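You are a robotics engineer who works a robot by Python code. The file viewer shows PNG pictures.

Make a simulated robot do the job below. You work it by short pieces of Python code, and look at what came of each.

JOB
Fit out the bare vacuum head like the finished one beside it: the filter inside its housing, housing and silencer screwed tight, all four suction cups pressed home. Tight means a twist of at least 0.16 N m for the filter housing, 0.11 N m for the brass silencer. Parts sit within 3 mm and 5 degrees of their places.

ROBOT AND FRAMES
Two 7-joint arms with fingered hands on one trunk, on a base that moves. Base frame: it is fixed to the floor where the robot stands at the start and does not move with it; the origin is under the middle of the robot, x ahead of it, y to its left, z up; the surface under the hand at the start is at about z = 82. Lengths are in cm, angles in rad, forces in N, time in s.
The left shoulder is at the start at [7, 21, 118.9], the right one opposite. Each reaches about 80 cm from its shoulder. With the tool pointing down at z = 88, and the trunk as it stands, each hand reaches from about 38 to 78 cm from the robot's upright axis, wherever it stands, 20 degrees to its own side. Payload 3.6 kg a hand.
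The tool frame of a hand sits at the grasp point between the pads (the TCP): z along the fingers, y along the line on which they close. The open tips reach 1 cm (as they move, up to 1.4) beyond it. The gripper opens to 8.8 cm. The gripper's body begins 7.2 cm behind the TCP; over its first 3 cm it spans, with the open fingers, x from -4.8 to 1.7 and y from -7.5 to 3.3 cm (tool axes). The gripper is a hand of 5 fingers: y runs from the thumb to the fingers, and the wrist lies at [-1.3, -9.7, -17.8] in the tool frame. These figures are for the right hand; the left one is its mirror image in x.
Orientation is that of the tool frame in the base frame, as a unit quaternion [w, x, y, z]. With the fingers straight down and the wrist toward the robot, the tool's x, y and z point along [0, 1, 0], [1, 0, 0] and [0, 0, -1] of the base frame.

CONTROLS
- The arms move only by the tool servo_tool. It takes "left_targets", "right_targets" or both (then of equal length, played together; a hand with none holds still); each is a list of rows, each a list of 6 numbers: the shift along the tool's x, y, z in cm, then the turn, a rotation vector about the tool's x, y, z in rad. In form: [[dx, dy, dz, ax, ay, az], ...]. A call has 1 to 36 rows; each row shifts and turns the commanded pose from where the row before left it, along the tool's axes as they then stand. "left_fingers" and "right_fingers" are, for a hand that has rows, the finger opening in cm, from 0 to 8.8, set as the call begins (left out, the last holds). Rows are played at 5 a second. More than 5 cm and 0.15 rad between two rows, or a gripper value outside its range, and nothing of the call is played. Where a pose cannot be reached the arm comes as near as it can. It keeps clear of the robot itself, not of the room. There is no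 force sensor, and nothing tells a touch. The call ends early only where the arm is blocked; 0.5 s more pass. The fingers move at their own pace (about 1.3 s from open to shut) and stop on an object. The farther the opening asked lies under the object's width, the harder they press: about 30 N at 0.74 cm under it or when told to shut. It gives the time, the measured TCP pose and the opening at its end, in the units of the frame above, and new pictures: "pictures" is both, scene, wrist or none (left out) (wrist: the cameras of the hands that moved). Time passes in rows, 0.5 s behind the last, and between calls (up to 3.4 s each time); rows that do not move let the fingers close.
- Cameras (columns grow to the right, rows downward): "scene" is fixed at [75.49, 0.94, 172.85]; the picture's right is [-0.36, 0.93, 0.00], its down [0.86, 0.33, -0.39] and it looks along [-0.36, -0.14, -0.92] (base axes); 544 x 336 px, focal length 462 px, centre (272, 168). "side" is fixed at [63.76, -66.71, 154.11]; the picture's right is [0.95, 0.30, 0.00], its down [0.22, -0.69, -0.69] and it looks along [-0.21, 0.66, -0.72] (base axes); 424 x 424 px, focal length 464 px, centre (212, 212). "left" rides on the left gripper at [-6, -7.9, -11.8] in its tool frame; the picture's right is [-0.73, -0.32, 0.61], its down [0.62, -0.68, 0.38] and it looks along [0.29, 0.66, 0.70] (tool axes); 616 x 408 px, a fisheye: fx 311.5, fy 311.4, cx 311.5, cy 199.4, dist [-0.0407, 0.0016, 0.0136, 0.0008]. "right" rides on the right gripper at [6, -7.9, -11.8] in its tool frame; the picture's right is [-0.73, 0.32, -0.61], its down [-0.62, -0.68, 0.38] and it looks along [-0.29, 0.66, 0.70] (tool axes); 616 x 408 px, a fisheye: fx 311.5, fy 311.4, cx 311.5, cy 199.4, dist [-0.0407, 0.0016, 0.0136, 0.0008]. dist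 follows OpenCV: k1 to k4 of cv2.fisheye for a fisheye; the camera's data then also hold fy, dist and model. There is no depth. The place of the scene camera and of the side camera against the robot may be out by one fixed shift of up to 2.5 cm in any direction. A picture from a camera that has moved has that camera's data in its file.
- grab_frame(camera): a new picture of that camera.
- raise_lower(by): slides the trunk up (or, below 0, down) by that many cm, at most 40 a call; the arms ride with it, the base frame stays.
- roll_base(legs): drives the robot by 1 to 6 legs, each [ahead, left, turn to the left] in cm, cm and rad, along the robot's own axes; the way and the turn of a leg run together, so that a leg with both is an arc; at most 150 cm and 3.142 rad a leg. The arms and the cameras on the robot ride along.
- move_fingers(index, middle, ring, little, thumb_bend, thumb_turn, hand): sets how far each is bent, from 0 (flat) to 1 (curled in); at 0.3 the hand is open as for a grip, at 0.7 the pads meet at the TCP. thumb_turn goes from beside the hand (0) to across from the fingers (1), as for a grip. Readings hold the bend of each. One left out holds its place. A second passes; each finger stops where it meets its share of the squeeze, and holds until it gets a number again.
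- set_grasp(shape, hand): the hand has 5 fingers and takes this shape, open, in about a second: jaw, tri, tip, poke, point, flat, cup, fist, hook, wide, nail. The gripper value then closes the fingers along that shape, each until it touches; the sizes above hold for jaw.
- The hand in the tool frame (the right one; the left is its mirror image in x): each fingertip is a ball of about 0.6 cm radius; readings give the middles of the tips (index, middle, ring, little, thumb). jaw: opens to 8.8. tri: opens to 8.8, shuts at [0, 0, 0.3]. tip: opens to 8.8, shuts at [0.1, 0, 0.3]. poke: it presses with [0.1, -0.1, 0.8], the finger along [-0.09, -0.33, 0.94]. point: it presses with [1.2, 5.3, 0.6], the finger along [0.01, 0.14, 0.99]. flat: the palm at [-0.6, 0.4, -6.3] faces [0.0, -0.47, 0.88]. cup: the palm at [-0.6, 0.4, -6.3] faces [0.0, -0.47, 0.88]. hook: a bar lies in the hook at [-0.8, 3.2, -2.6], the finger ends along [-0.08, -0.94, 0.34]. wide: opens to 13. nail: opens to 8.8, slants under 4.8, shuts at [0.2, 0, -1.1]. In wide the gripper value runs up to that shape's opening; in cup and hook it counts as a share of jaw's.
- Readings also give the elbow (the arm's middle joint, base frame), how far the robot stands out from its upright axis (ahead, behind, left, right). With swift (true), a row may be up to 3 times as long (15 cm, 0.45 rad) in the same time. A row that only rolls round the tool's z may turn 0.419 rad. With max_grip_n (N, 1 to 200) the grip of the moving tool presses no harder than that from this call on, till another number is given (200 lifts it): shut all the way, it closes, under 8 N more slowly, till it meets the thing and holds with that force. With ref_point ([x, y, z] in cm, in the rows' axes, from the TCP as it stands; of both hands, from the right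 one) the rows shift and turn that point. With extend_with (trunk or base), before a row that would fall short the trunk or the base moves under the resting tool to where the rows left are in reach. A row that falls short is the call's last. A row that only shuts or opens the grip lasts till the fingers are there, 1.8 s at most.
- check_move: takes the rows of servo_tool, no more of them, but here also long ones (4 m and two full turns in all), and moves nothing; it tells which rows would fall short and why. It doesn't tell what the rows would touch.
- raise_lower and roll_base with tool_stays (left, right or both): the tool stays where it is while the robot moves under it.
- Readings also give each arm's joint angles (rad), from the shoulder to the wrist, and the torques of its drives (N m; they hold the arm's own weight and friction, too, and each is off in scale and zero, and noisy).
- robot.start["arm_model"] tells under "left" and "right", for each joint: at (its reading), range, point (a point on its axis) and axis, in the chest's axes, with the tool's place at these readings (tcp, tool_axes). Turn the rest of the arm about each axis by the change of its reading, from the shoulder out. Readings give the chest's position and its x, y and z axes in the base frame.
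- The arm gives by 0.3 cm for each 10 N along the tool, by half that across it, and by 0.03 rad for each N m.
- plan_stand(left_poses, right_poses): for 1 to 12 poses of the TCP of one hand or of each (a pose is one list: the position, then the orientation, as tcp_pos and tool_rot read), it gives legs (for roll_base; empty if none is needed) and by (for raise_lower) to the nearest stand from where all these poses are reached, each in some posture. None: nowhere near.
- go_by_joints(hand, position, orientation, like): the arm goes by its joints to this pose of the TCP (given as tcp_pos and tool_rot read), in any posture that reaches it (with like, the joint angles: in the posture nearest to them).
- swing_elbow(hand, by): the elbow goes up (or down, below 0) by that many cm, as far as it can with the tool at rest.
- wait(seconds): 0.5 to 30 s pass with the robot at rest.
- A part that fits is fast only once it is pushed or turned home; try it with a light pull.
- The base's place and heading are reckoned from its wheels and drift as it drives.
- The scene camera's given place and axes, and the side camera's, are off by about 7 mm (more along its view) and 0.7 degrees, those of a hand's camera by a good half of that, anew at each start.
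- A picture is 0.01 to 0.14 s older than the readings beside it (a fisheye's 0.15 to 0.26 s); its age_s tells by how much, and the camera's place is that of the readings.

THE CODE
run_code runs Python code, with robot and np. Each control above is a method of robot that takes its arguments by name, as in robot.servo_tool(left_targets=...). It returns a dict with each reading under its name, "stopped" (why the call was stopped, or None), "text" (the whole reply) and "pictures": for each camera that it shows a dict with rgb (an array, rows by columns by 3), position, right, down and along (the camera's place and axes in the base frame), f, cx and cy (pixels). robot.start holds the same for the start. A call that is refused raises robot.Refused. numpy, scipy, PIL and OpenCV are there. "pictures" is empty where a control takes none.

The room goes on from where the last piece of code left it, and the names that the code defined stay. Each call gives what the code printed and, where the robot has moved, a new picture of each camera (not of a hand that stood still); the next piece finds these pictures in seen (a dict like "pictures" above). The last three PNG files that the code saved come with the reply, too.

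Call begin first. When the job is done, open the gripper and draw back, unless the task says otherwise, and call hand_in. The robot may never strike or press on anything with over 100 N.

Request:
begin()

```text
The code runs in /workdir/runs/start0.
time_s: 0.0
left_tcp_pos: [47.29, 0.02, 112.03]
left_tool_rot: [0.0, 0.707, 0.708, 0.0]
left_width: 8.8
left_shape: jaw
left_bend: [0.3, 0.3, 0.3, 0.3, 0.3, 0.97]
left_fingertips: [[-0.55, 4.87, 0.15], [0.94, 4.96, 0.32], [2.31, 5.01, -0.01], [3.57, 4.96, -1.57], [0.02, -5.02, 0.1]]
left_joint angles: [2.086, 0.391, -1.747, 1.97, 1.368, -1.412, 1.609]
left_joint torques: [16.41, -0.51, 4.83, -2.19, -0.46, -0.03, -0.03]
left_elbow: [32.96, 29.94, 133.13]
right_tcp_pos: [38.74, -35.6, 111.98]
right_tool_rot: [-0.002, 0.706, 0.708, 0.0]
right_width: 8.77
right_shape: jaw
right_bend: [0.3, 0.3, 0.3, 0.3, 0.3, 0.97]
right_fingertips: [[0.51, 4.87, 0.24], [-0.93, 5.01, 0.33], [-2.25, 5.01, 0.02], [-3.61, 4.81, -1.62], [0.04, -5.04, 0.09]]
right_joint angles: [0.517, 2.117, -0.36, 2.328, 1.684, -0.852, 0.649]
right_joint torques: [1.75, 5.47, 4.61, -1.29, -0.21, 0.33, 0.07]
right_elbow: [1.98, -47.67, 133.3]
trunk travel left (down, up): [-72.5, 21.5]
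robot x, y, heading: [0.02, -0.0, -0.005]
stands out: [53.8, 26.7, 35.9, 55.7]
chest position: [0.18, -0.11, 118.98]
chest axes: [[1.0, 0.0, -0.002], [0.0, 1.0, 0.0012], [0.002, -0.0012, 1.0]]
at 0 s; pictures: scene, right, left, side
```

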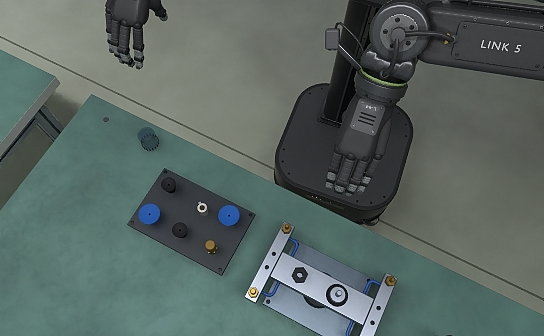

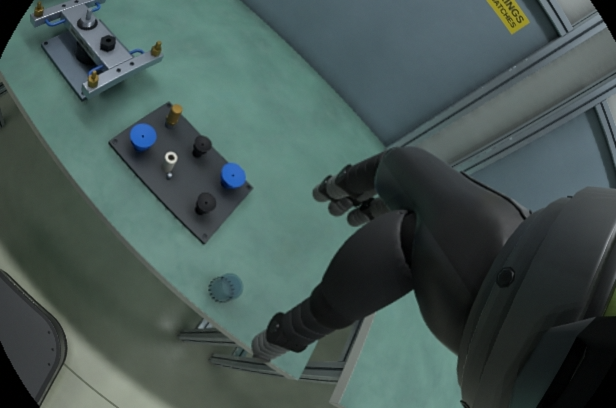

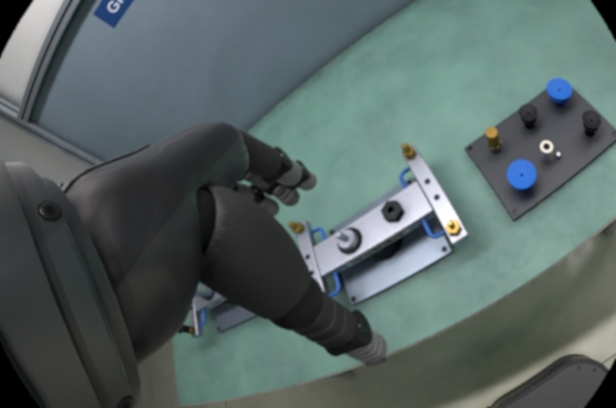

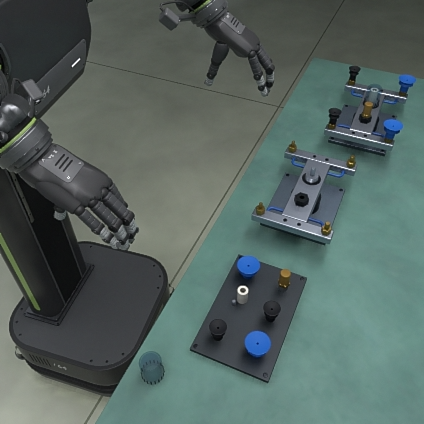

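```python
import numpy as np, cv2
from PIL import Image
print(robot.start.keys())
P=robot.start['pictures']
for k,v in P.items():
    print(k,{a:(b if a!='rgb' else b.shape) for a,b in v.items()})
def save(img,name,box=None,s=3):
    if isinstance(img,dict): img=img['rgb']
    if box is not None:
        x0,y0,x1,y1=box; img=img[y0:y1,x0:x1]
    im=cv2.resize(np.ascontiguousarray(img),None,fx=s,fy=s,interpolation=cv2.INTER_CUBIC)
    Image.fromarray(im).save(name)
save(P['side'],'a.png',(300,50,424,170),8)
save(P['side'],'b.png',(120,130,380,400),4)
save(P['scene'],'c.png',(100,100,420,336),4)
print(robot.start['arm_model'])
```

```text
dict_keys(['stopped', 'text', 'time_s', 'left_tcp_pos', 'left_tool_rot', 'left_width', 'left_shape', 'left_bend', 'left_fingertips', 'left_joint angles', 'left_joint torques', 'left_elbow', 'right_tcp_pos', 'right_tool_rot', 'right_width', 'right_shape', 'right_bend', 'right_fingertips', 'right_joint angles', 'right_joint torques', 'right_elbow', 'trunk travel left (down, up)', 'robot x, y, heading', 'stands out', 'chest position', 'chest axes', 'pictures', 'arm_model'])
scene {'position': array([ 75.49,   0.94, 172.85]), 'right': array([-0.3596,  0.9331,  0.    ]), 'down': array([ 0.8601,  0.3315, -0.3878]), 'along': array([-0.3618, -0.1395, -0.9218]), 'f': 461.6, 'cx': 272.0, 'cy': 168.0, 'age_s': 0.079, 'rgb': (336, 544, 3)}
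right {'position': array([ 30.79, -29.63, 123.87]), 'right': array([ 0.3226, -0.7262,  0.6071]), 'down': array([-0.6824, -0.623 , -0.3825]), 'along': array([ 0.656 , -0.2909, -0.6965]), 'f': 311.5, 'cx': 311.5, 'cy': 199.4, 'fy': 311.4, 'dist': array([-0.0407,  0.0016,  0.0136,  0.0008]), 'model': 'fisheye', 'age_s': 0.219, 'rgb': (408, 616, 3)}
left {'position': array([ 39.55,  -6.3 , 123.94]), 'right': array([-0.3234, -0.725 , -0.608 ]), 'down': array([-0.6817,  0.6242, -0.3817]), 'along': array([ 0.6562,  0.2911, -0.6961]), 'f': 311.5, 'cx': 311.5, 'cy': 199.4, 'fy': 311.4, 'dist': array([-0.0407,  0.0016,  0.0136,  0.0008]), 'model': 'fisheye', 'age_s': 0.176, 'rgb': (408, 616, 3)}
side {'position': array([ 63.76, -66.71, 154.11]), 'right': array([0.9546, 0.298 , 0.    ]), 'down': array([ 0.2158, -0.6913, -0.6896]), 'along': array([-0.2055,  0.6583, -0.7242]), 'f': 464.5, 'cx': 212.0, 'cy': 212.0, 'age_s': 0.052, 'rgb': (424, 424, 3)}
{'left': {'at': [2.08602, 0.39078, -1.7476, 1.97048, 1.36886, -1.41145, 1.60867], 'range': [[-1.15192, 2.96706], [-0.40143, 2.56563], [-2.56563, 2.56563], [0.03491, 2.51327], [-2.86234, 2.86234], [-1.41372, 1.41372], [-3.00197, 3.00197]], 'point': [[6.77, 14.38, 0.01], [6.77, 21.17, 0.0], [14.16, 24.68, 4.21], [32.63, 30.22, 14.11], [35.88, 21.01, 14.0], [37.22, 1.47, 11.1], [40.54, 1.47, 6.71]], 'axis': [[0.0, -1.0, 0.0012], [-0.4944, 0.001, 0.8692], [-0.8037, -0.3814, -0.4567], [0.4284, 0.1616, -0.889], [-0.0676, 0.9868, 0.1469], [-0.7968, 0.0352, -0.6032], [-0.6036, 0.0009, 0.7973]], 'slides': [False, False, False, False, False, False, False], 'tcp': [46.95, 0.19, -6.66], 'tool_axes': [[-0.0015, 1.0, -0.0023], [1.0, 0.0015, 0.0022], [0.0022, -0.0022, -1.0]]}, 'right': {'at': [0.51732, 2.11656, -0.36041, 2.32862, 1.68407, -0.8519, 0.64926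], 'range': [[-1.15192, 2.96706], [-0.40143, 2.56563], [-2.56563, 2.56563], [0.03491, 2.51327], [-2.86234, 2.86234], [-1.41372, 1.41372], [-3.00197, 3.00197]], 'point': [[6.77, -14.1, 0.04], [6.77, -20.89, 0.05], [4.4, -28.75, 4.21], [1.67, -47.63, 14.5], [11.21, -45.56, 14.34], [28.55, -36.56, 11.11], [31.87, -36.57, 6.73]], 'axis': [[0.0, -1.0, 0.0012], [-0.8682, -0.0006, -0.4962], [-0.2576, -0.8542, 0.4516], [-0.0908, 0.4867, 0.8688], [0.8757, 0.4544, -0.1631], [0.4814, -0.7963, 0.3662], [0.6042, -0.0012, -0.7968]], 'slides': [False, False, False, False, False, False, False], 'tcp': [38.29, -35.33, -6.64], 'tool_axes': [[0.0004, 1.0, -0.0012], [1.0, -0.0004, 0.003], [0.003, -0.0012, -1.0]]}}
at 0 s; pictures: a.png, b.png, c.png
```

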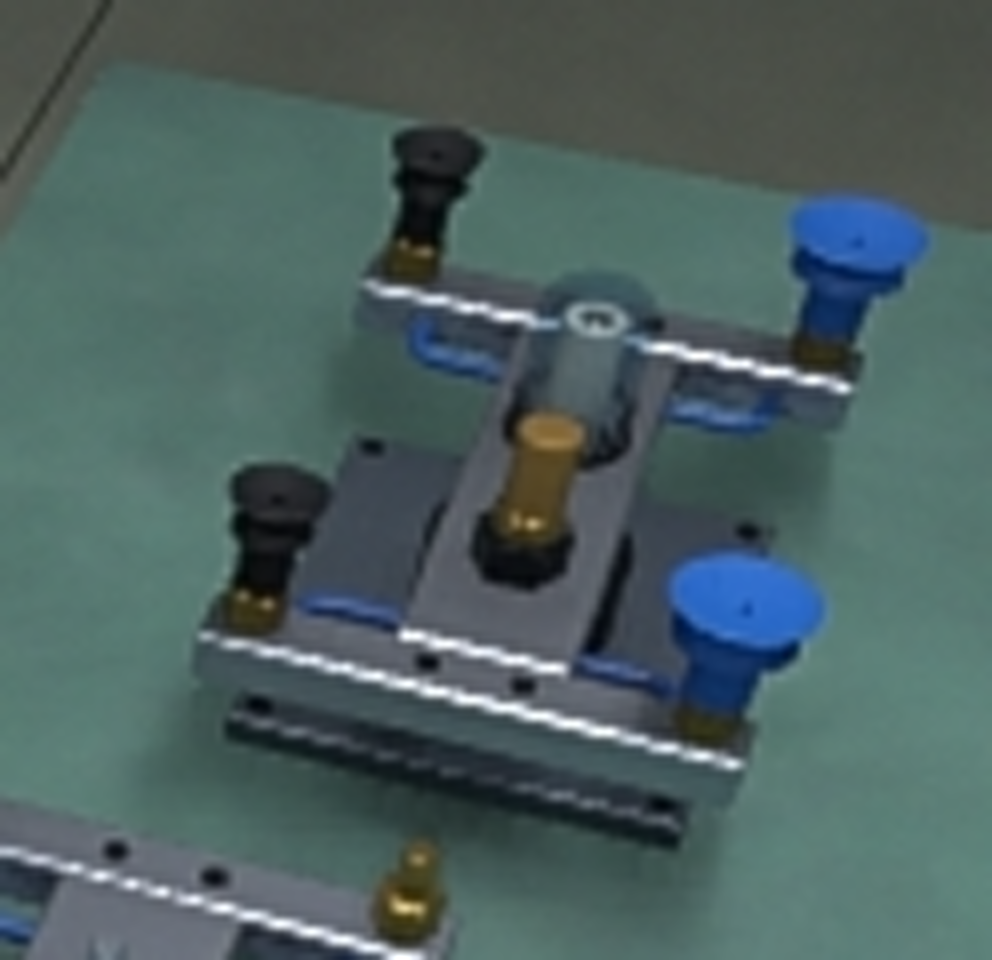

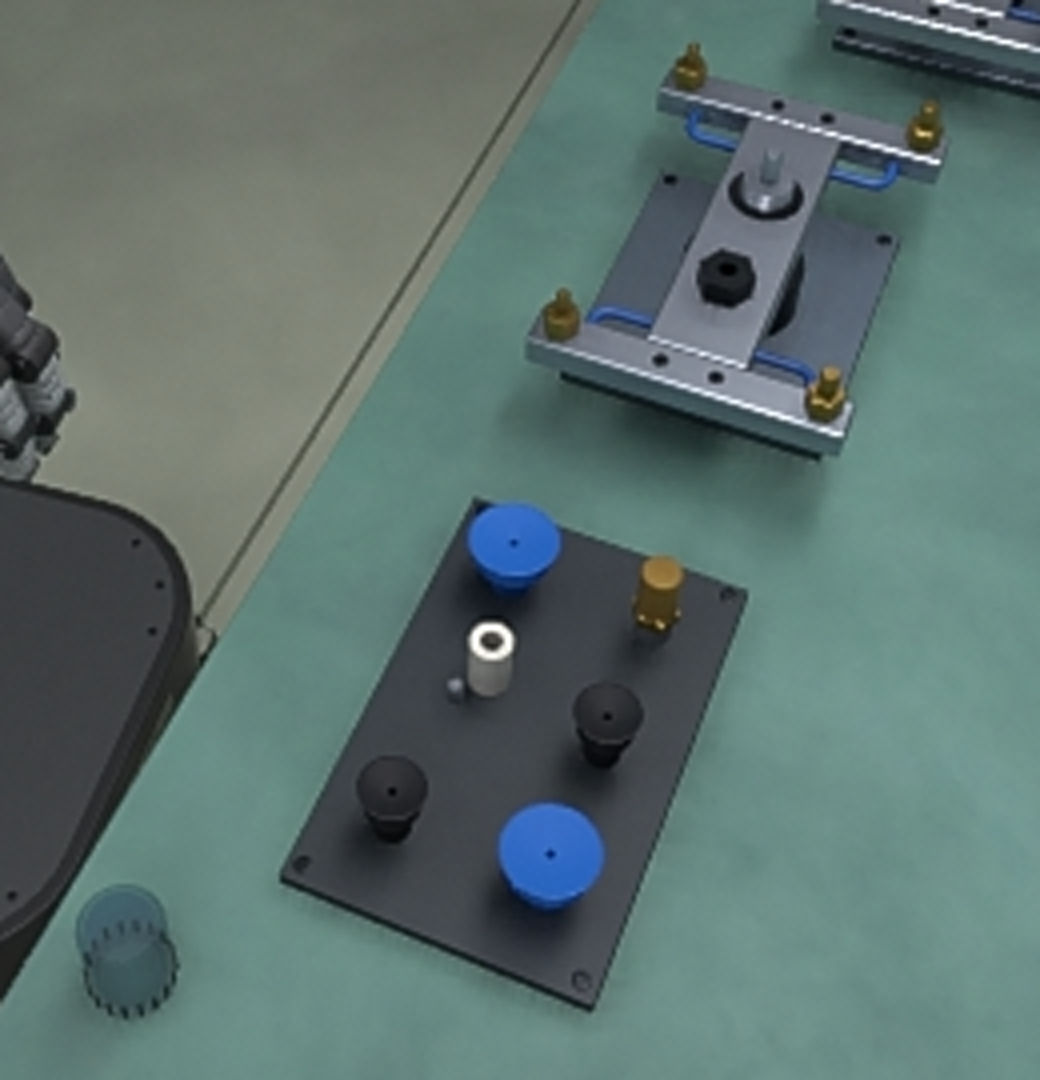

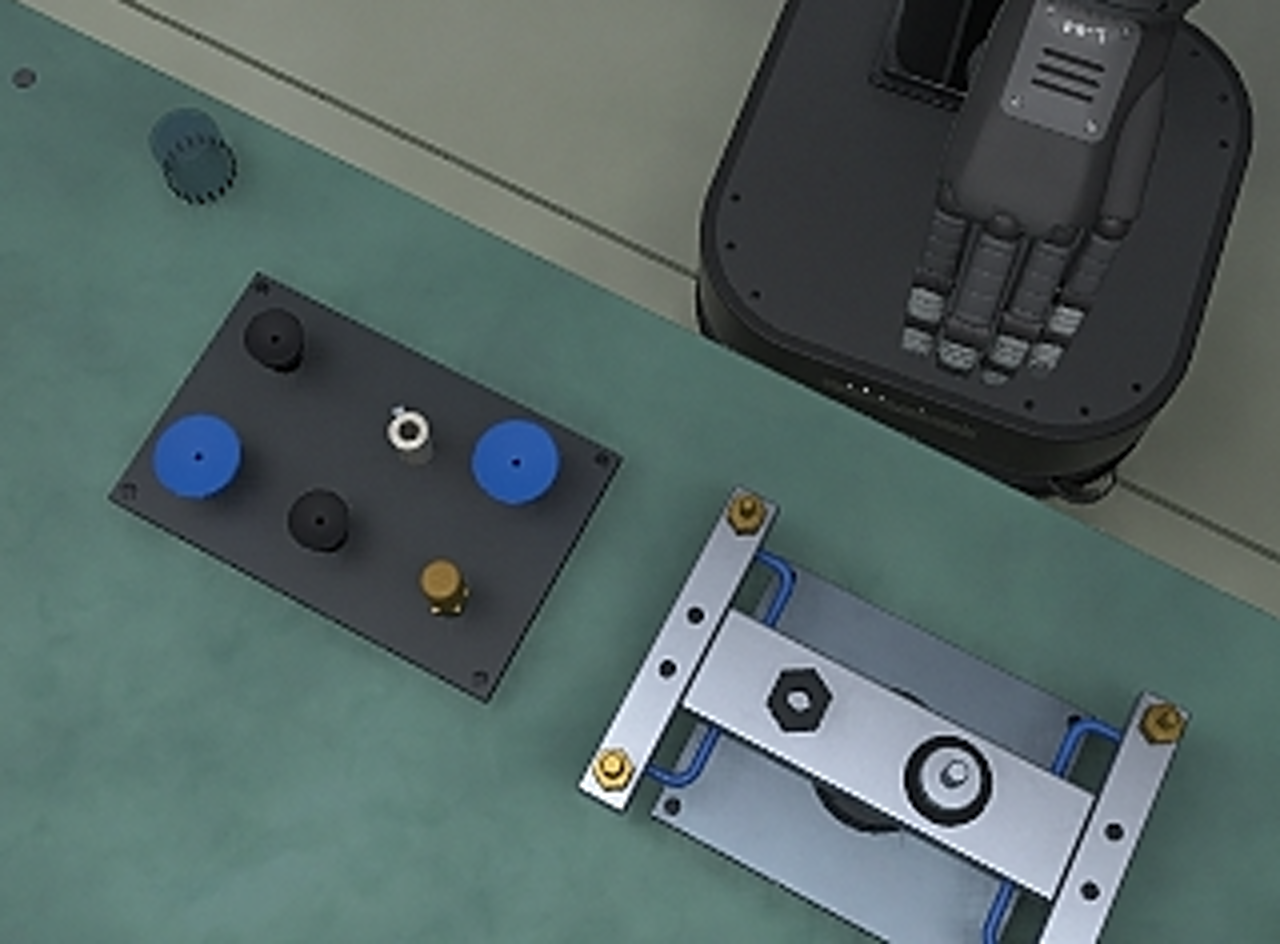

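```python
from scipy.spatial.transform import Rotation as Rot
from scipy.optimize import least_squares
np.set_printoptions(precision=2,suppress=True,linewidth=160)
def camR(c): return np.array([c['right'],c['down'],c['along']],float)
def proj(c,X):
    X=np.atleast_2d(np.array(X,float)); q=(X-c['position'])@camR(c).T
    if c.get('model')=='fisheye':
        r=np.hypot(q[:,0],q[:,1])+1e-12; th=np.arctan2(r,q[:,2]); k=c['dist']
        td=th*(1+k[0]*th**2+k[1]*th**4+k[2]*th**6+k[3]*th**8)
        uv=np.c_[c['cx']+c['f']*td*q[:,0]/r, c['cy']+c['fy']*td*q[:,1]/r]
    else:
        uv=np.c_[c['cx']+c['f']*q[:,0]/q[:,2], c['cy']+c['f']*q[:,1]/q[:,2]]
    return uv if len(uv)>1 else uv[0]
def ray(c,uv):
    u,v=uv
    if c.get('model')=='fisheye':
        x=(u-c['cx'])/c['f']; y=(v-c['cy'])/c['fy']; td=np.hypot(x,y)+1e-12; k=c['dist']; th=td
        for _ in range(20):
            f=th*(1+k[0]*th**2+k[1]*th**4+k[2]*th**6+k[3]*th**8)-td
            df=1+3*k[0]*th**2+5*k[1]*th**4+7*k[2]*th**6+9*k[3]*th**8
            th-=f/df
        q=np.array([np.sin(th)*x/td,np.sin(th)*y/td,np.cos(th)])
    else:
        q=np.array([(u-c['cx'])/c['f'],(v-c['cy'])/c['f'],1.]); q/=np.linalg.norm(q)
    d=camR(c).T@q
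    return np.array(c['position'],float), d/np.linalg.norm(d)
def onz(c,uv,z):
    o,d=ray(c,uv); return o+d*(z-o[2])/d[2]
def tri(obs):
    A=np.zeros((3,3));b=np.zeros(3);rs=[]
    for c,uv in obs:
        o,d=ray(c,uv); M=np.eye(3)-np.outer(d,d); A+=M; b+=M@o; rs.append((o,M))
    X=np.linalg.solve(A,b)
    return X,np.array([np.linalg.norm(M@(X-o)) for o,M in rs])
sc=lambda u,v:(100+u/4-.375,100+v/4-.375)
sd=lambda u,v:(120+u/4-.375,130+v/4-.375)
pts={'blueA':(sc(516,462),sd(514,542)),'blueB':(sc(198,457),sd(550,854)),'blackA':(sc(320,521),sd(607,716)),'blackB':(sc(274,339),sd(392,791)),
'filter':(sc(409,431),sd(491,640)),'sil':(sc(441,579),sd(662,573)),'port':(sc(800,700),sd(729,269)),'spig':(sc(958,770),sd(772,153)),
'n1':(sc(748,505),sd(563,295)),'n2':(sc(612,765),sd(830,374)),'n3':(sc(1168,715),sd(694,47)),'housing':(sc(185,143),sd(121,920)),
'tray1':(sc(258,273),sd(281,877)),'tray2':(sc(109,496),sd(594,1003)),'tray3':(sc(487,701),sd(747,591)),'peg':(sc(398,412),sd(456,686))}
for k,(a,b) in pts.items(): print(k,*tri([(P['scene'],a),(P['side'],b)]))
save(P['right'],'a.png',(20,0,280,320),4)
save(P['left'],'b.png',(270,60,616,320),4)
```

```text
blueA [ 54.47 -16.33  87.1 ] [0.4 0.4]
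blueB [ 59.68 -30.77  87.13] [0.31 0.31]
blackA [ 60.45 -23.92  87.05] [0.33 0.33]
blackB [ 52.92 -30.    87.19] [0.35 0.35]
filter [ 54.87 -21.78  87.17] [0.35 0.35]
sil [ 61.22 -17.09  88.47] [0.37 0.37]
port [60.86  0.31 90.54] [0.39 0.39]
spig [61.54  7.59 92.17] [0.42 0.42]
n1 [53.68 -4.82 91.56] [0.4 0.4]
n2 [66.49 -6.27 91.64] [0.33 0.33]
n3 [56.1  15.34 91.95] [0.48 0.48]
housing [ 44.96 -38.7   87.97] [0.24 0.24]
tray1 [ 49.21 -33.44  84.26] [0.43 0.43]
tray2 [ 62.58 -34.94  84.5 ] [0.33 0.33]
tray3 [ 65.02 -13.6   84.04] [0.35 0.35]
peg [ 53.74 -23.22  85.23] [0.4 0.4]
at 0 s; pictures: a.png, b.png
```

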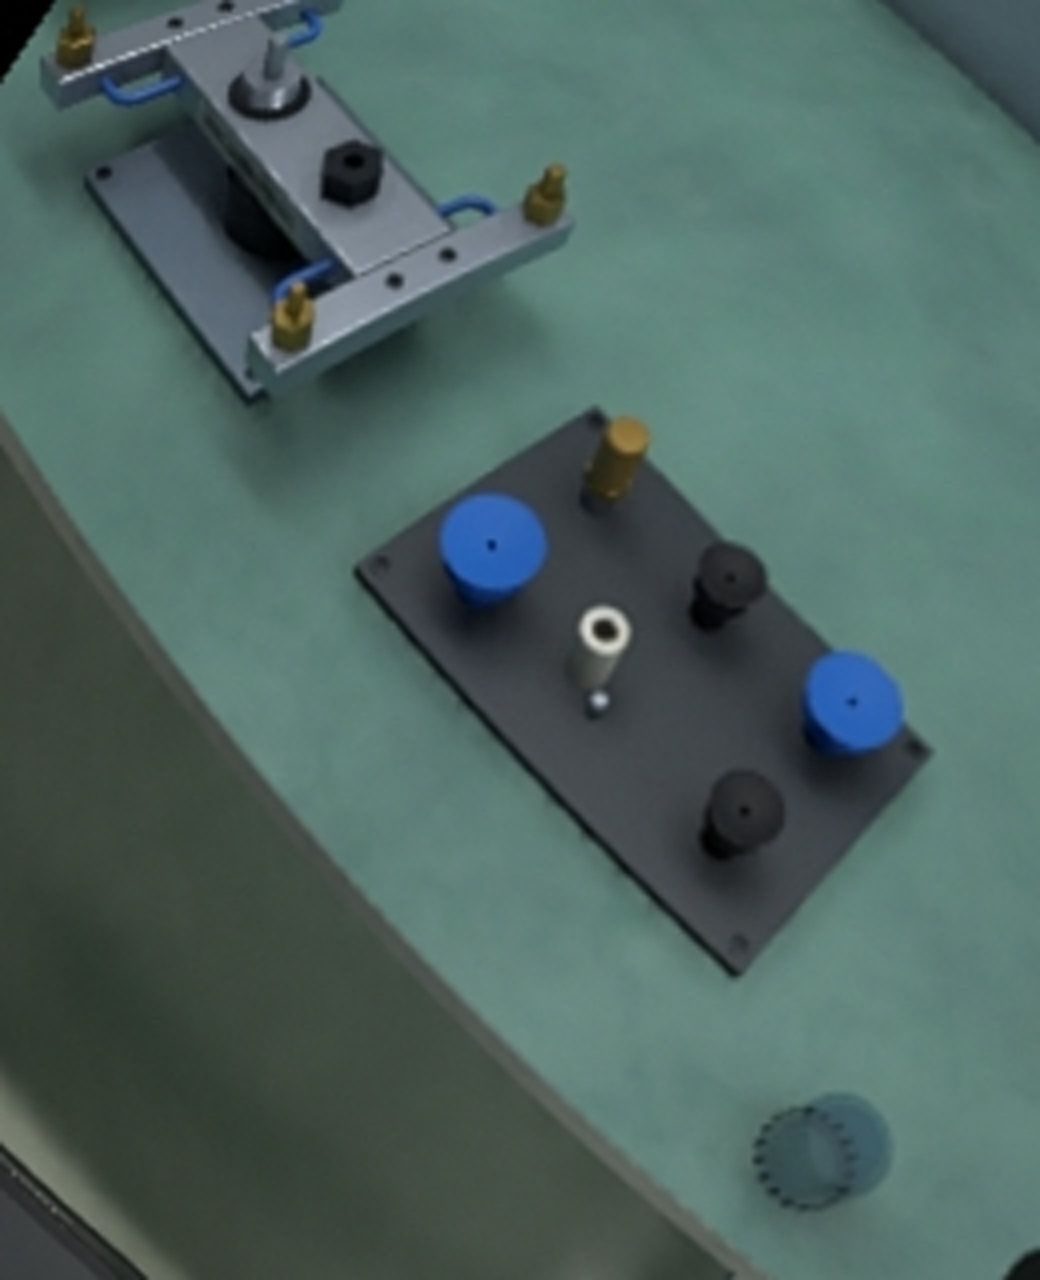

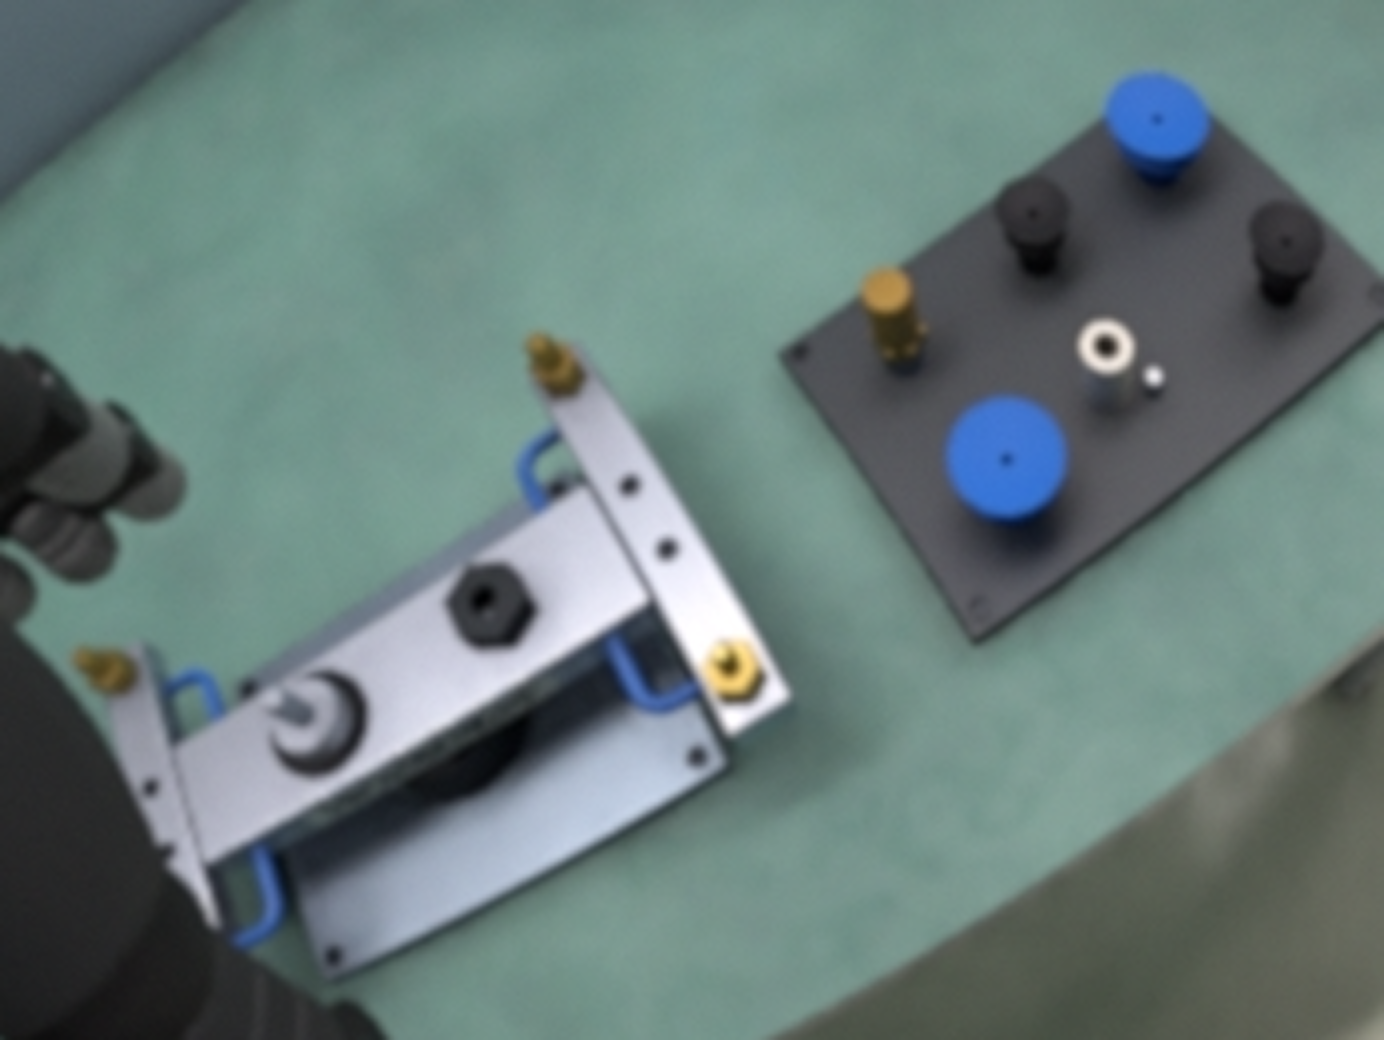

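```python
AM=robot.start['arm_model']
def q2R(q): return Rot.from_quat([q[1],q[2],q[3],q[0]]).as_matrix()
def R2q(R):
    q=Rot.from_matrix(R).as_quat(); return [float(q[3]),float(q[0]),float(q[1]),float(q[2])]
R0=np.array([[0,1,0],[1,0,0],[0,0,-1.]])
def Rz(a): return Rot.from_rotvec([0,0,a]).as_matrix()
def Rdown(yaw_deg=0): return Rz(np.radians(yaw_deg))@R0
def rodr(a,t):
    K=np.array([[0,-a[2],a[1]],[a[2],0,-a[0]],[-a[1],a[0],0]]); return np.eye(3)+np.sin(t)*K+(1-np.cos(t))*K@K
def fk(hand,q,full=False):
    m=AM[hand]; R=np.eye(3); t=np.zeros(3); ax=[];ps=[]
    for i in range(7):
        a=np.array(m['axis'][i]); a=a/np.linalg.norm(a); p=np.array(m['point'][i])
        ax.append(R@a); ps.append(R@p+t)
        Ri=rodr(a,q[i]-m['at'][i]); t=R@(p-Ri@p)+t; R=R@Ri
    p=R@np.array(m['tcp'])+t; Rt=R@np.array(m['tool_axes']).T
    if full: return p,Rt,np.array(ax),np.array(ps)
    return p,Rt
def ik(hand,p,R,q0,margin=0.05,n=80):
    rg=np.array(AM[hand]['range']); q=np.clip(np.array(q0,float),rg[:,0]+margin,rg[:,1]-margin)
    for it in range(n):
        pp,RR,ax,ps=fk(hand,q,True)
        e=np.r_[(p-pp)/20,Rot.from_matrix(R@RR.T).as_rotvec()]
        if np.linalg.norm(e)<2e-3: return q,True
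        J=np.vstack([np.cross(ax,pp-ps).T/20,ax.T]); free=np.ones(7,bool)
        for _ in range(3):
            Jf=J*free; dq=Jf.T@np.linalg.solve(Jf@Jf.T+0.003*np.eye(6),e)
            dq*=min(1,0.3/np.abs(dq).max()); qn=q+dq
            hit=((qn<rg[:,0]+margin)|(qn>rg[:,1]-margin))&free
            if not hit.any(): break
            free&=~hit
        q=np.clip(q+dq,rg[:,0]+margin,rg[:,1]-margin)
    return q,False
def yawrange(p,chest,hand='right'):
    q0=robot.start[hand+'_joint angles']; res=[]
    y0=20 if hand=='right' else -20
    qs,ok=ik(hand,np.array(p)-chest,Rdown(y0),q0,n=200)
    if not ok: return None
    for s in(-1,1):
        q=qs;y=y0
        while abs(y)<200:
            q2,ok=ik(hand,np.array(p)-chest,Rdown(y+s*10),q)
            if not ok: break
            q=q2;y+=s*10
        res.append(y)
    return res
T={'port':[61,0.3,92],'spig':[61.5,7.6,92],'n4':[68.5,14,92],'n3':[56,15,92],'n2':[66.5,-6,92],'hous':[45,-38.7,85],'sil':[61,-17,86],'blueB':[59.7,-30.8,85]}
for ch in ([0,0,119],[6,10,119],[8,10,125],[8,15,125],[10,10,130]):
    print(ch,{k:yawrange(v,np.array(ch)) for k,v in T.items()})
for uv in [(277,170),(290,190),(370,222),(390,210)]: print(onz(P['scene'],uv,25))
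for uv in [(92,95),(272,183),(544,317)]: print(onz(P['scene'],uv,83))
```

```text
[0, 0, 119] {'port': None, 'spig': None, 'n4': None, 'n3': None, 'n2': None, 'hous': [-80, 120], 'sil': None, 'blueB': None}
[6, 10, 119] {'port': None, 'spig': None, 'n4': None, 'n3': None, 'n2': None, 'hous': [-80, 100], 'sil': None, 'blueB': [-100, 90]}
[8, 10, 125] {'port': None, 'spig': None, 'n4': None, 'n3': None, 'n2': None, 'hous': [-20, 120], 'sil': [-110, 120], 'blueB': [-120, 90]}
[8, 15, 125] {'port': None, 'spig': None, 'n4': None, 'n3': None, 'n2': None, 'hous': [-150, 90], 'sil': [-110, 110], 'blueB': [-130, 70]}
[10, 10, 130] {'port': None, 'spig': None, 'n4': None, 'n3': None, 'n2': None, 'hous': [-140, 200], 'sil': [-70, 120], 'blueB': [-140, 90]}
[ 17.54 -19.55  25.  ]
[ 22.84 -12.79  25.  ]
[23.89 15.83 25.  ]
[17.49 20.9  25.  ]
[ 38.15 -57.09  83.  ]
[ 43.39 -11.44  83.  ]
[50.08 45.34 83.  ]
at 0 s; pictures: none, as the robot has not moved
```

```python
def ik2(hand,p,R,q0,margin=0.03):
    rg=np.array(AM[hand]['range']); lo,hi=rg[:,0]+margin,rg[:,1]-margin
    def f(q):
        pp,RR=fk(hand,q); return np.r_[(pp-p)/20,Rot.from_matrix(RR@R.T).as_rotvec()]
    def J(q):
        pp,RR,ax,ps=fk(hand,q,True); return np.vstack([np.cross(ax,pp-ps).T/20,ax.T])
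    r=least_squares(f,np.clip(q0,lo+1e-3,hi-1e-3),jac=J,bounds=(lo,hi),max_nfev=60)
    return r.x,np.linalg.norm(r.fun)
q0=np.array(robot.start['right_joint angles'])
for k,v in T.items():
    print(k,[ (y,round(ik2('right',np.array(v)-[0,0,119],Rdown(y),q0)[1],3)) for y in (-30,0,30,60,90)])
print(fk('right',q0))
for y in (0,40):
    r=robot.plan_stand(right_poses=[list(v)+R2q(Rdown(y)) for v in T.values()]); print(r)
```

```text
port [(-30, np.float64(0.0)), (0, np.float64(0.0)), (30, np.float64(0.011)), (60, np.float64(0.0)), (90, np.float64(0.0))]
spig [(-30, np.float64(0.0)), (0, np.float64(0.0)), (30, np.float64(0.001)), (60, np.float64(0.0)), (90, np.float64(0.109))]
n4 [(-30, np.float64(0.243)), (0, np.float64(0.11)), (30, np.float64(0.074)), (60, np.float64(0.154)), (90, np.float64(0.304))]
n3 [(-30, np.float64(0.033)), (0, np.float64(0.134)), (30, np.float64(0.0)), (60, np.float64(0.016)), (90, np.float64(0.0))]
n2 [(-30, np.float64(0.0)), (0, np.float64(0.019)), (30, np.float64(0.0)), (60, np.float64(0.089)), (90, np.float64(0.064))]
hous [(-30, np.float64(0.064)), (0, np.float64(0.014)), (30, np.float64(0.087)), (60, np.float64(0.0)), (90, np.float64(0.0))]
sil [(-30, np.float64(0.0)), (0, np.float64(0.0)), (30, np.float64(0.0)), (60, np.float64(0.0)), (90, np.float64(0.0))]
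blueB [(-30, np.float64(0.006)), (0, np.float64(0.0)), (30, np.float64(0.018)), (60, np.float64(0.0)), (90, np.float64(0.0))]
(array([ 38.3 , -35.36,  -6.62]), array([[ 0.,  1.,  0.],
       [ 1., -0., -0.],
       [-0.,  0., -1.]]))
{'stopped': None, 'text': 'legs: [[7.5, 7.5, 0.0], [0.0, 0.0, 0.262]]\nby: 0.0', 'legs': [[7.5, 7.5, 0.0], [0.0, 0.0, 0.262]], 'by': 0.0, 'pictures': {}}
{'stopped': None, 'text': 'legs: [[15.0, 7.5, 0.0]]\nby: 0.0', 'legs': [[15.0, 7.5, 0.0]], 'by': 0.0, 'pictures': {}}
at 0 s; pictures: scene, side
```

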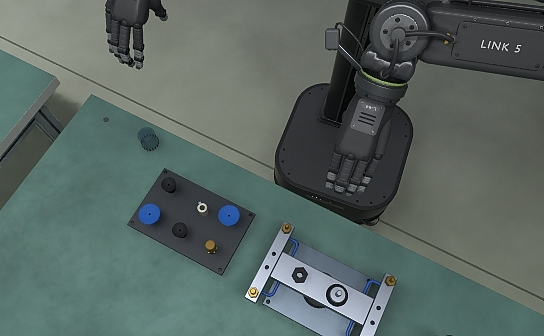

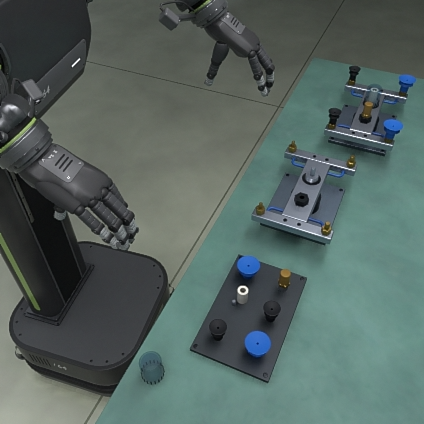

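```python
S={'r':robot.start}
def upd(r):
    if 'right_tcp_pos' in r: S['r']=r
    if r.get('stopped'): print('STOPPED:',r['stopped'])
    return r
def pose(hand='right',r=None):
    r=r or S['r']; return np.array(r[hand+'_tcp_pos'],float),q2R(r[hand+'_tool_rot'])
def mkrows(p0,Ra,p1,Rb,step=3.0,astep=0.12,n=None):
    rv=Rot.from_matrix(Ra.T@Rb).as_rotvec(); d=np.array(p1,float)-p0
    if n is None: n=int(max(1,np.ceil(np.linalg.norm(d)/step),np.ceil(np.linalg.norm(rv)/astep)))
    rows=[];R=Ra.copy()
    for i in range(n):
        rows.append([float(x) for x in np.r_[R.T@d/n,rv/n]]); R=R@Rot.from_rotvec(rv/n).as_matrix()
    return rows
r=upd(robot.roll_base(legs=[[7,8,0]]))
print(r['text'])
p,R=pose()
for k,v in T.items():
    for y in (0,30,60):
        rows=mkrows(p,R,np.array(v)+[0,0,0],Rdown(y),n=4)
        c=robot.check_move(right_targets=rows); print(k,y,c['text'][:200].replace('\n',' | '))
```

```text
time_s: 2.1
left_tcp_pos: [54.5, 8.15, 112.0]
left_tool_rot: [-0.001, 0.707, 0.708, 0.0]
left_width: 8.8
left_shape: jaw
left_bend: [0.3, 0.3, 0.3, 0.3, 0.3, 0.97]
left_fingertips: [[-0.55, 4.87, 0.15], [0.94, 4.96, 0.32], [2.31, 5.01, -0.01], [3.57, 4.96, -1.57], [0.02, -5.02, 0.1]]
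left_joint angles: [2.086, 0.389, -1.747, 1.969, 1.37, -1.412, 1.607]
left_joint torques: [15.86, -0.19, 4.58, -1.98, -0.49, 0.02, -0.08]
left_elbow: [39.75, 38.25, 133.06]
right_tcp_pos: [45.81, -27.29, 112.01]
right_tool_rot: [-0.002, 0.706, 0.708, 0.0]
right_width: 8.77
right_shape: jaw
right_bend: [0.3, 0.3, 0.3, 0.3, 0.3, 0.97]
right_fingertips: [[0.51, 4.87, 0.24], [-0.93, 5.01, 0.33], [-2.25, 5.01, 0.02], [-3.61, 4.81, -1.62], [0.04, -5.04, 0.09]]
right_joint angles: [0.517, 2.115, -0.36, 2.328, 1.686, -0.853, 0.649]
right_joint torques: [1.86, 5.35, 4.21, -1.24, -0.17, 0.34, 0.08]
right_elbow: [9.1, -39.66, 133.21]
trunk travel left (down, up): [-72.5, 21.5]
robot x, y, heading: [6.71, 8.3, 0.001]
stands out: [53.8, 26.7, 35.9, 55.7]
chest position: [7.28, 8.08, 118.84]
chest axes: [[1.0, 0.0005, -0.0022], [-0.0005, 1.0, 0.0011], [0.0022, -0.0011, 1.0]]
port 0 every row is in reach | right fingertips at the last pose, as now bent (base frame): [[65.8, 0.8, 91.9], [65.9, -0.6, 91.8], [65.9, -2.0, 92.1], [65.7, -3.3, 93.7], [55.9, 0.3, 92.0]]
port 30 every row is in reach | right fingertips at the last pose, as now bent (base frame): [[64.9, 3.1, 91.9], [65.7, 2.0, 91.8], [66.4, 0.7, 92.1], [66.9, -0.5, 93.7], [56.6, -2.2, 92.0]]
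port 60 every row is in reach | right fingertips at the last pose, as now bent (base frame): [[63.0, 4.8, 91.9], [64.2, 4.1, 91.8], [65.4, 3.4, 92.1], [66.5, 2.6, 93.7], [58.4, -4.1, 92.0]]
spig 0 right hand would fall short: row 4 (row 4: the arm would meet the other arm; short by 3.2 cm and 0.0 rad; the last pose is in reach with the trunk moved by 5.0 cm; with extend_with the robot looks for
spig 30 every row is in reach | right fingertips at the last pose, as now bent (base frame): [[65.4, 10.4, 91.9], [66.2, 9.3, 91.8], [66.9, 8.1, 92.1], [67.4, 6.8, 93.7], [57.1, 5.1, 92.0]]
spig 60 every row is in reach | right fingertips at the last pose, as now bent (base frame): [[63.5, 12.1, 91.9], [64.7, 11.4, 91.8], [66.0, 10.7, 92.1], [67.0, 9.9, 93.7], [58.9, 3.2, 92.0]]
n4 0 right hand would fall short: row 4 (row 4: the arm would meet the other arm; short by 10.5 cm and 0.0 rad; the last pose is in reach with the trunk moved by 5.0 cm; with extend_with the robot looks fo
n4 30 right hand would fall short: row 4 (row 4: the arm would meet the other arm; short by 7.4 cm and 0.07 rad; the last pose is in reach with the trunk moved by 5.0 cm; with extend_with the robot looks fo
n4 60 every row is in reach | right fingertips at the last pose, as now bent (base frame): [[70.5, 18.4, 91.9], [71.8, 17.8, 91.8], [73.0, 17.1, 92.1], [74.0, 16.3, 93.7], [66.0, 9.6, 92.0]]
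n3 0 right hand would fall short: row 4 (row 4: the arm would meet the other arm; short by 10.0 cm and 0.0 rad; the last pose is in reach with the trunk moved by 5.0 cm; with extend_with the robot looks fo
n3 30 right hand would fall short: row 4 (row 4: the arm would meet the other arm; short by 7.3 cm and 0.07 rad; the last pose is in reach with the trunk moved by 5.0 cm; with extend_with the robot looks fo
n3 60 right hand would fall short: row 4 (row 4: the arm would meet the other arm; short by 2.3 cm and 0.052 rad; the last pose is in reach with the trunk moved by 5.0 cm; with extend_with the robot looks f
n2 0 every row is in reach | right fingertips at the last pose, as now bent (base frame): [[71.3, -5.6, 91.9], [71.4, -7.0, 91.8], [71.4, -8.4, 92.1], [71.2, -9.7, 93.7], [61.4, -6.0, 92.0]]
n2 30 every row is in reach | right fingertips at the last pose, as now bent (base frame): [[70.4, -3.2, 91.9], [71.2, -4.3, 91.8], [71.9, -5.6, 92.1], [72.4, -6.8, 93.7], [62.1, -8.5, 92.0]]
n2 60 every row is in reach | right fingertips at the last pose, as now bent (base frame): [[68.4, -1.6, 91.9], [69.7, -2.2, 91.8], [70.9, -2.9, 92.1], [71.9, -3.7, 93.7], [63.9, -10.4, 92.0]]
hous 0 every row is in reach | right fingertips at the last pose, as now bent (base frame): [[49.7, -38.2, 84.9], [49.8, -39.6, 84.8], [49.8, -41.0, 85.1], [49.6, -42.3, 86.7], [39.8, -38.7, 85.0]]
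hous 30 every row is in reach | right fingertips at the last pose, as now bent (base frame): [[48.8, -35.8, 84.9], [49.6, -37.0, 84.8], [50.3, -38.2, 85.1], [50.8, -39.4, 86.7], [40.5, -41.2, 85.0]]
hous 60 every row is in reach | right fingertips at the last pose, as now bent (base frame): [[46.9, -34.2, 84.9], [48.1, -34.8, 84.8], [49.3, -35.5, 85.1], [50.4, -36.4, 86.7], [42.3, -43.0, 85.0]]
sil 0 every row is in reach | right fingertips at the last pose, as now bent (base frame): [[65.8, -16.6, 85.9], [65.9, -18.0, 85.8], [65.9, -19.4, 86.1], [65.7, -20.7, 87.7], [55.9, -17.0, 86.0]]
sil 30 every row is in reach | right fingertips at the last pose, as now bent (base frame): [[64.9, -14.2, 85.9], [65.7, -15.3, 85.8], [66.4, -16.6, 86.1], [66.8, -17.8, 87.7], [56.6, -19.5, 86.0]]
sil 60 every row is in reach | right fingertips at the last pose, as now bent (base frame): [[62.9, -12.6, 85.9], [64.2, -13.2, 85.8], [65.4, -13.9, 86.1], [66.4, -14.7, 87.7], [58.4, -21.4, 86.0]]
blueB 0 every row is in reach | right fingertips at the last pose, as now bent (base frame): [[64.5, -30.4, 84.9], [64.6, -31.8, 84.8], [64.6, -33.2, 85.1], [64.3, -34.5, 86.7], [54.6, -30.8, 85.0]]
blueB 30 every row is in reach | right fingertips at the last pose, as now bent (base frame): [[63.6, -28.0, 84.9], [64.3, -29.1, 84.8], [65.0, -30.4, 85.1], [65.5, -31.6, 86.7], [55.2, -33.3, 85.0]]
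blueB 60 every row is in reach | right fingertips at the last pose, as now bent (base frame): [[61.6, -26.4, 84.9], [62.9, -27.0, 84.8], [64.1, -27.7, 85.1], [65.1, -28.5, 86.7], [57.1, -35.2, 85.0]]
at 2 s; pictures: scene, right, left, side
```

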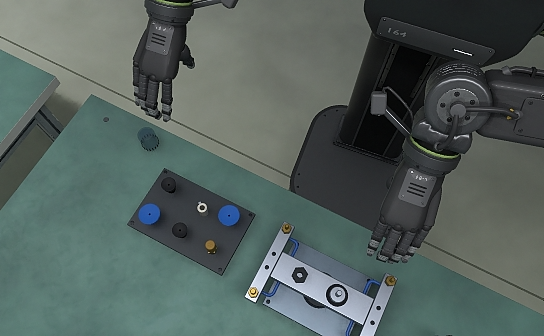

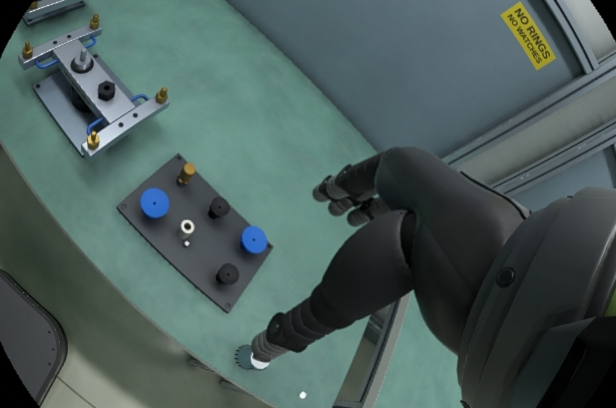

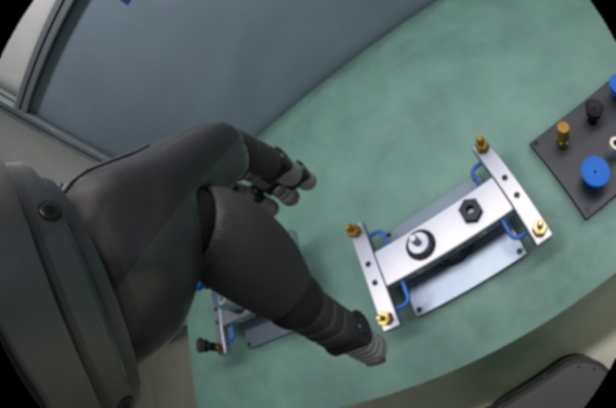

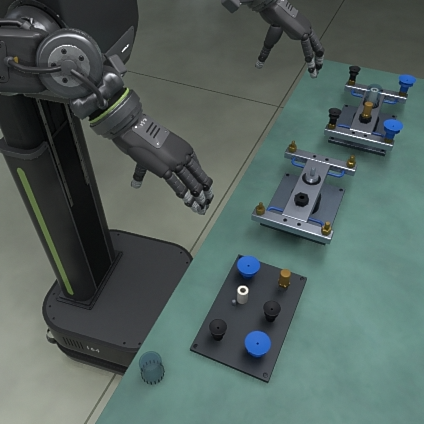

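```python
CMD={h:pose(h) for h in('left','right')}
V={}  # stored views
def apply_rows(p,R,rows):
    p=p.copy();R=R.copy()
    for w in rows:
        p=p+R@np.array(w[:3]); R=R@Rot.from_rotvec(w[3:]).as_matrix()
    return p,R
def play(rows,hand='right',fingers=None,pics=None,verbose=True,**kw):
    r=None
    for i in range(0,len(rows),36):
        a={hand+'_targets':rows[i:i+36]}; a.update(kw)
        if fingers is not None: a[hand+'_fingers']=fingers
        if pics: a['pictures']=pics
        r=upd(robot.servo_tool(**a))
        CMD[hand]=apply_rows(*CMD[hand],rows[i:i+36])
        if r['stopped']:
            CMD[hand]=pose(hand); break
    if verbose: report(hand)
    return r
def report(hand='right'):
    p,R=pose(hand); pc,Rc=CMD[hand]; r=S['r']
    print(f"t={r['time_s']} p={p} err={p-pc} rerr(mrad)={Rot.from_matrix(R@Rc.T).as_rotvec()*1000} w={r[hand+'_width']}")
def move(p1,R1=None,hand='right',step=3.0,astep=0.12,n=None,**kw):
    p0,Ra=CMD[hand]
    if R1 is None: R1=Ra
    return play(mkrows(p0,Ra,np.array(p1,float),R1,step,astep,n),hand,**kw)
def snap(name,cam='right'):
    g=robot.grab_frame(camera=cam); c=dict(g['pictures'][cam]); 
    if cam in('left','right'): c['tp'],c['tR']=pose(cam)
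    c['cam']=cam; V[name]=c; return c
r=move([52,48,108],Rdown(0),'left')
print(r['text'])
robot.wait(seconds=0.5)
c=snap('L1','left'); print({k:v for k,v in c.items() if k!='rgb'})
save(c,'a.png',(280,100,560,380),4)
```

```text
t=6.3 p=[ 51.8   48.   107.95] err=[-0.2  -0.   -0.05] rerr(mrad)=[-0.    0.    1.41] w=8.8
time_s: 6.3
left_tcp_pos: [51.8, 48.0, 107.95]
left_tool_rot: [0.0, 0.707, 0.708, 0.0]
left_width: 8.8
left_shape: jaw
left_bend: [0.3, 0.3, 0.3, 0.3, 0.3, 0.97]
left_fingertips: [[-0.55, 4.87, 0.15], [0.94, 4.96, 0.32], [2.31, 5.01, -0.01], [3.57, 4.96, -1.57], [0.02, -5.02, 0.1]]
left_joint angles: [2.176, 1.611, -1.923, 2.084, 1.372, -1.232, 0.51]
left_joint torques: [8.6, -5.76, 5.26, -0.67, -0.12, 0.33, -0.03]
left_elbow: [15.75, 60.06, 118.94]
right_tcp_pos: [45.87, -27.16, 112.06]
right_tool_rot: [-0.002, 0.706, 0.708, 0.0]
right_width: 8.77
right_shape: jaw
right_bend: [0.3, 0.3, 0.3, 0.3, 0.3, 0.97]
right_fingertips: [[0.51, 4.87, 0.24], [-0.93, 5.01, 0.33], [-2.25, 5.01, 0.02], [-3.61, 4.81, -1.62], [0.04, -5.04, 0.09]]
right_joint angles: [0.515, 2.115, -0.356, 2.325, 1.689, -0.855, 0.646]
right_joint torques: [1.7, 5.54, 4.52, -1.16, -0.19, 0.32, 0.09]
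right_elbow: [9.26, -39.74, 133.08]
left joints allow a turn about the tool's z of: [1.396, -0.349]
trunk travel left (down, up): [-72.5, 21.5]
robot x, y, heading: [6.71, 8.3, 0.001]
stands out: [51.3, 26.7, 58.1, 55.5]
chest position: [7.14, 8.22, 118.85]
chest axes: [[1.0, 0.0005, -0.0012], [-0.0005, 1.0, -0.0001], [0.0012, 0.0002, 1.0]]
{'position': array([ 44.12,  41.82, 119.79]), 'right': array([-0.32, -0.73, -0.61]), 'down': array([-0.68,  0.62, -0.38]), 'along': array([ 0.65,  0.29, -0.7 ]), 'f': 311.5, 'cx': 311.5, 'cy': 199.4, 'fy': 311.4, 'dist': array([-0.04,  0.  ,  0.01,  0.  ]), 'model': 'fisheye', 'age_s': 0.171, 'tp': array([ 51.8 ,  48.  , 107.95]), 'tR': array([[-0.,  1.,  0.],
       [ 1.,  0.,  0.],
       [ 0.,  0., -1.]]), 'cam': 'left'}
at 7 s; pictures: scene, left, side, a.png
```

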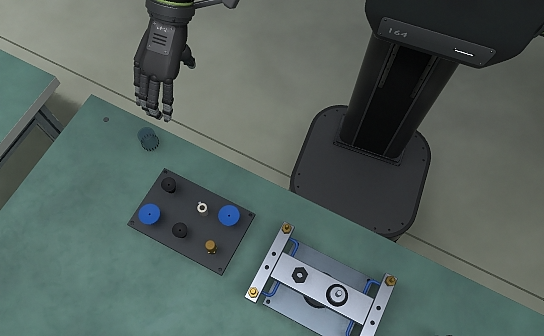

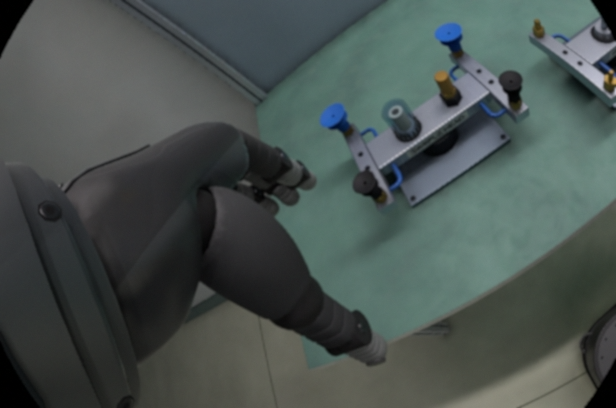

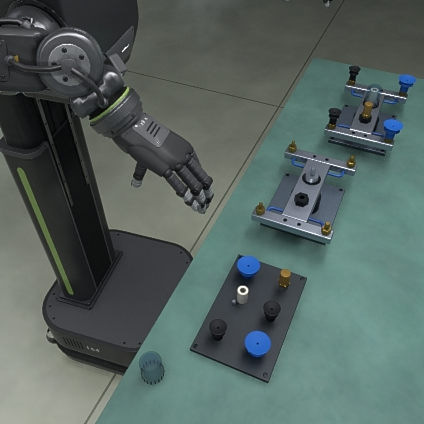

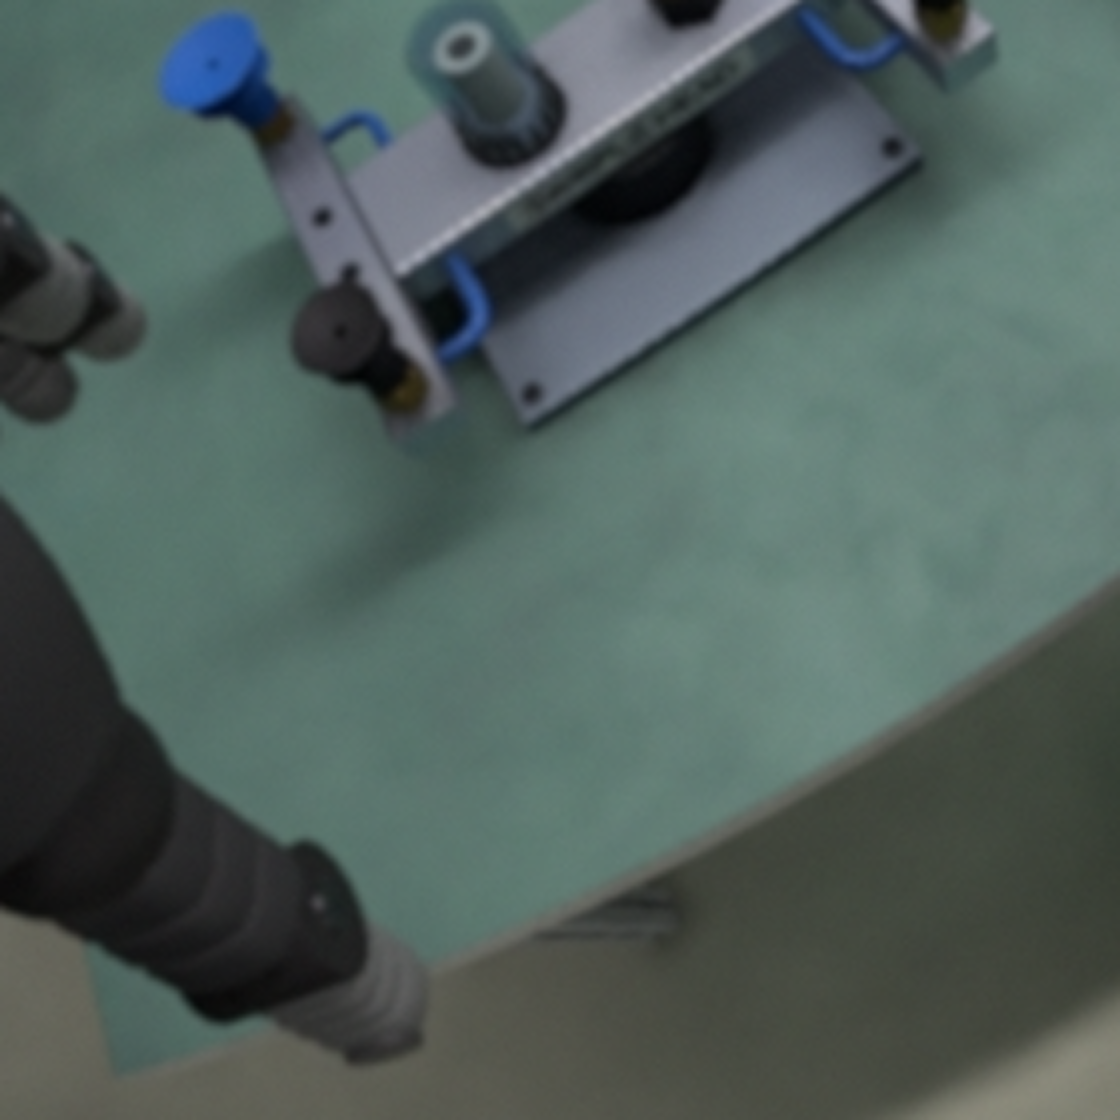

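```python
def look(name,p,R,wait=0.5):
    move(p,R); upd(robot.wait(seconds=wait)); return snap(name)
move([50,-10,104],Rdown(20))
c=look('H1',[54,-4,99],Rdown(10)); save(c,'a.png',(0,0,400,408),3)
c=look('F1',[52,20,101],Rdown(20)); save(c,'b.png',(0,0,400,408),3)
```

```text
t=9.6 p=[ 49.97 -10.1  103.97] err=[-0.03 -0.1  -0.03] rerr(mrad)=[-0.   -0.   -0.87] w=8.74
t=10.8 p=[53.89 -4.05 99.16] err=[-0.11 -0.05  0.16] rerr(mrad)=[-4.6   3.86 -0.38] w=8.74
t=12.5 p=[53.31  2.62 99.64] err=[  1.31 -17.38  -1.36] rerr(mrad)=[   1.64   -1.15 -128.06] w=8.74
at 13 s; pictures: scene, right, side, a.png, b.png
```

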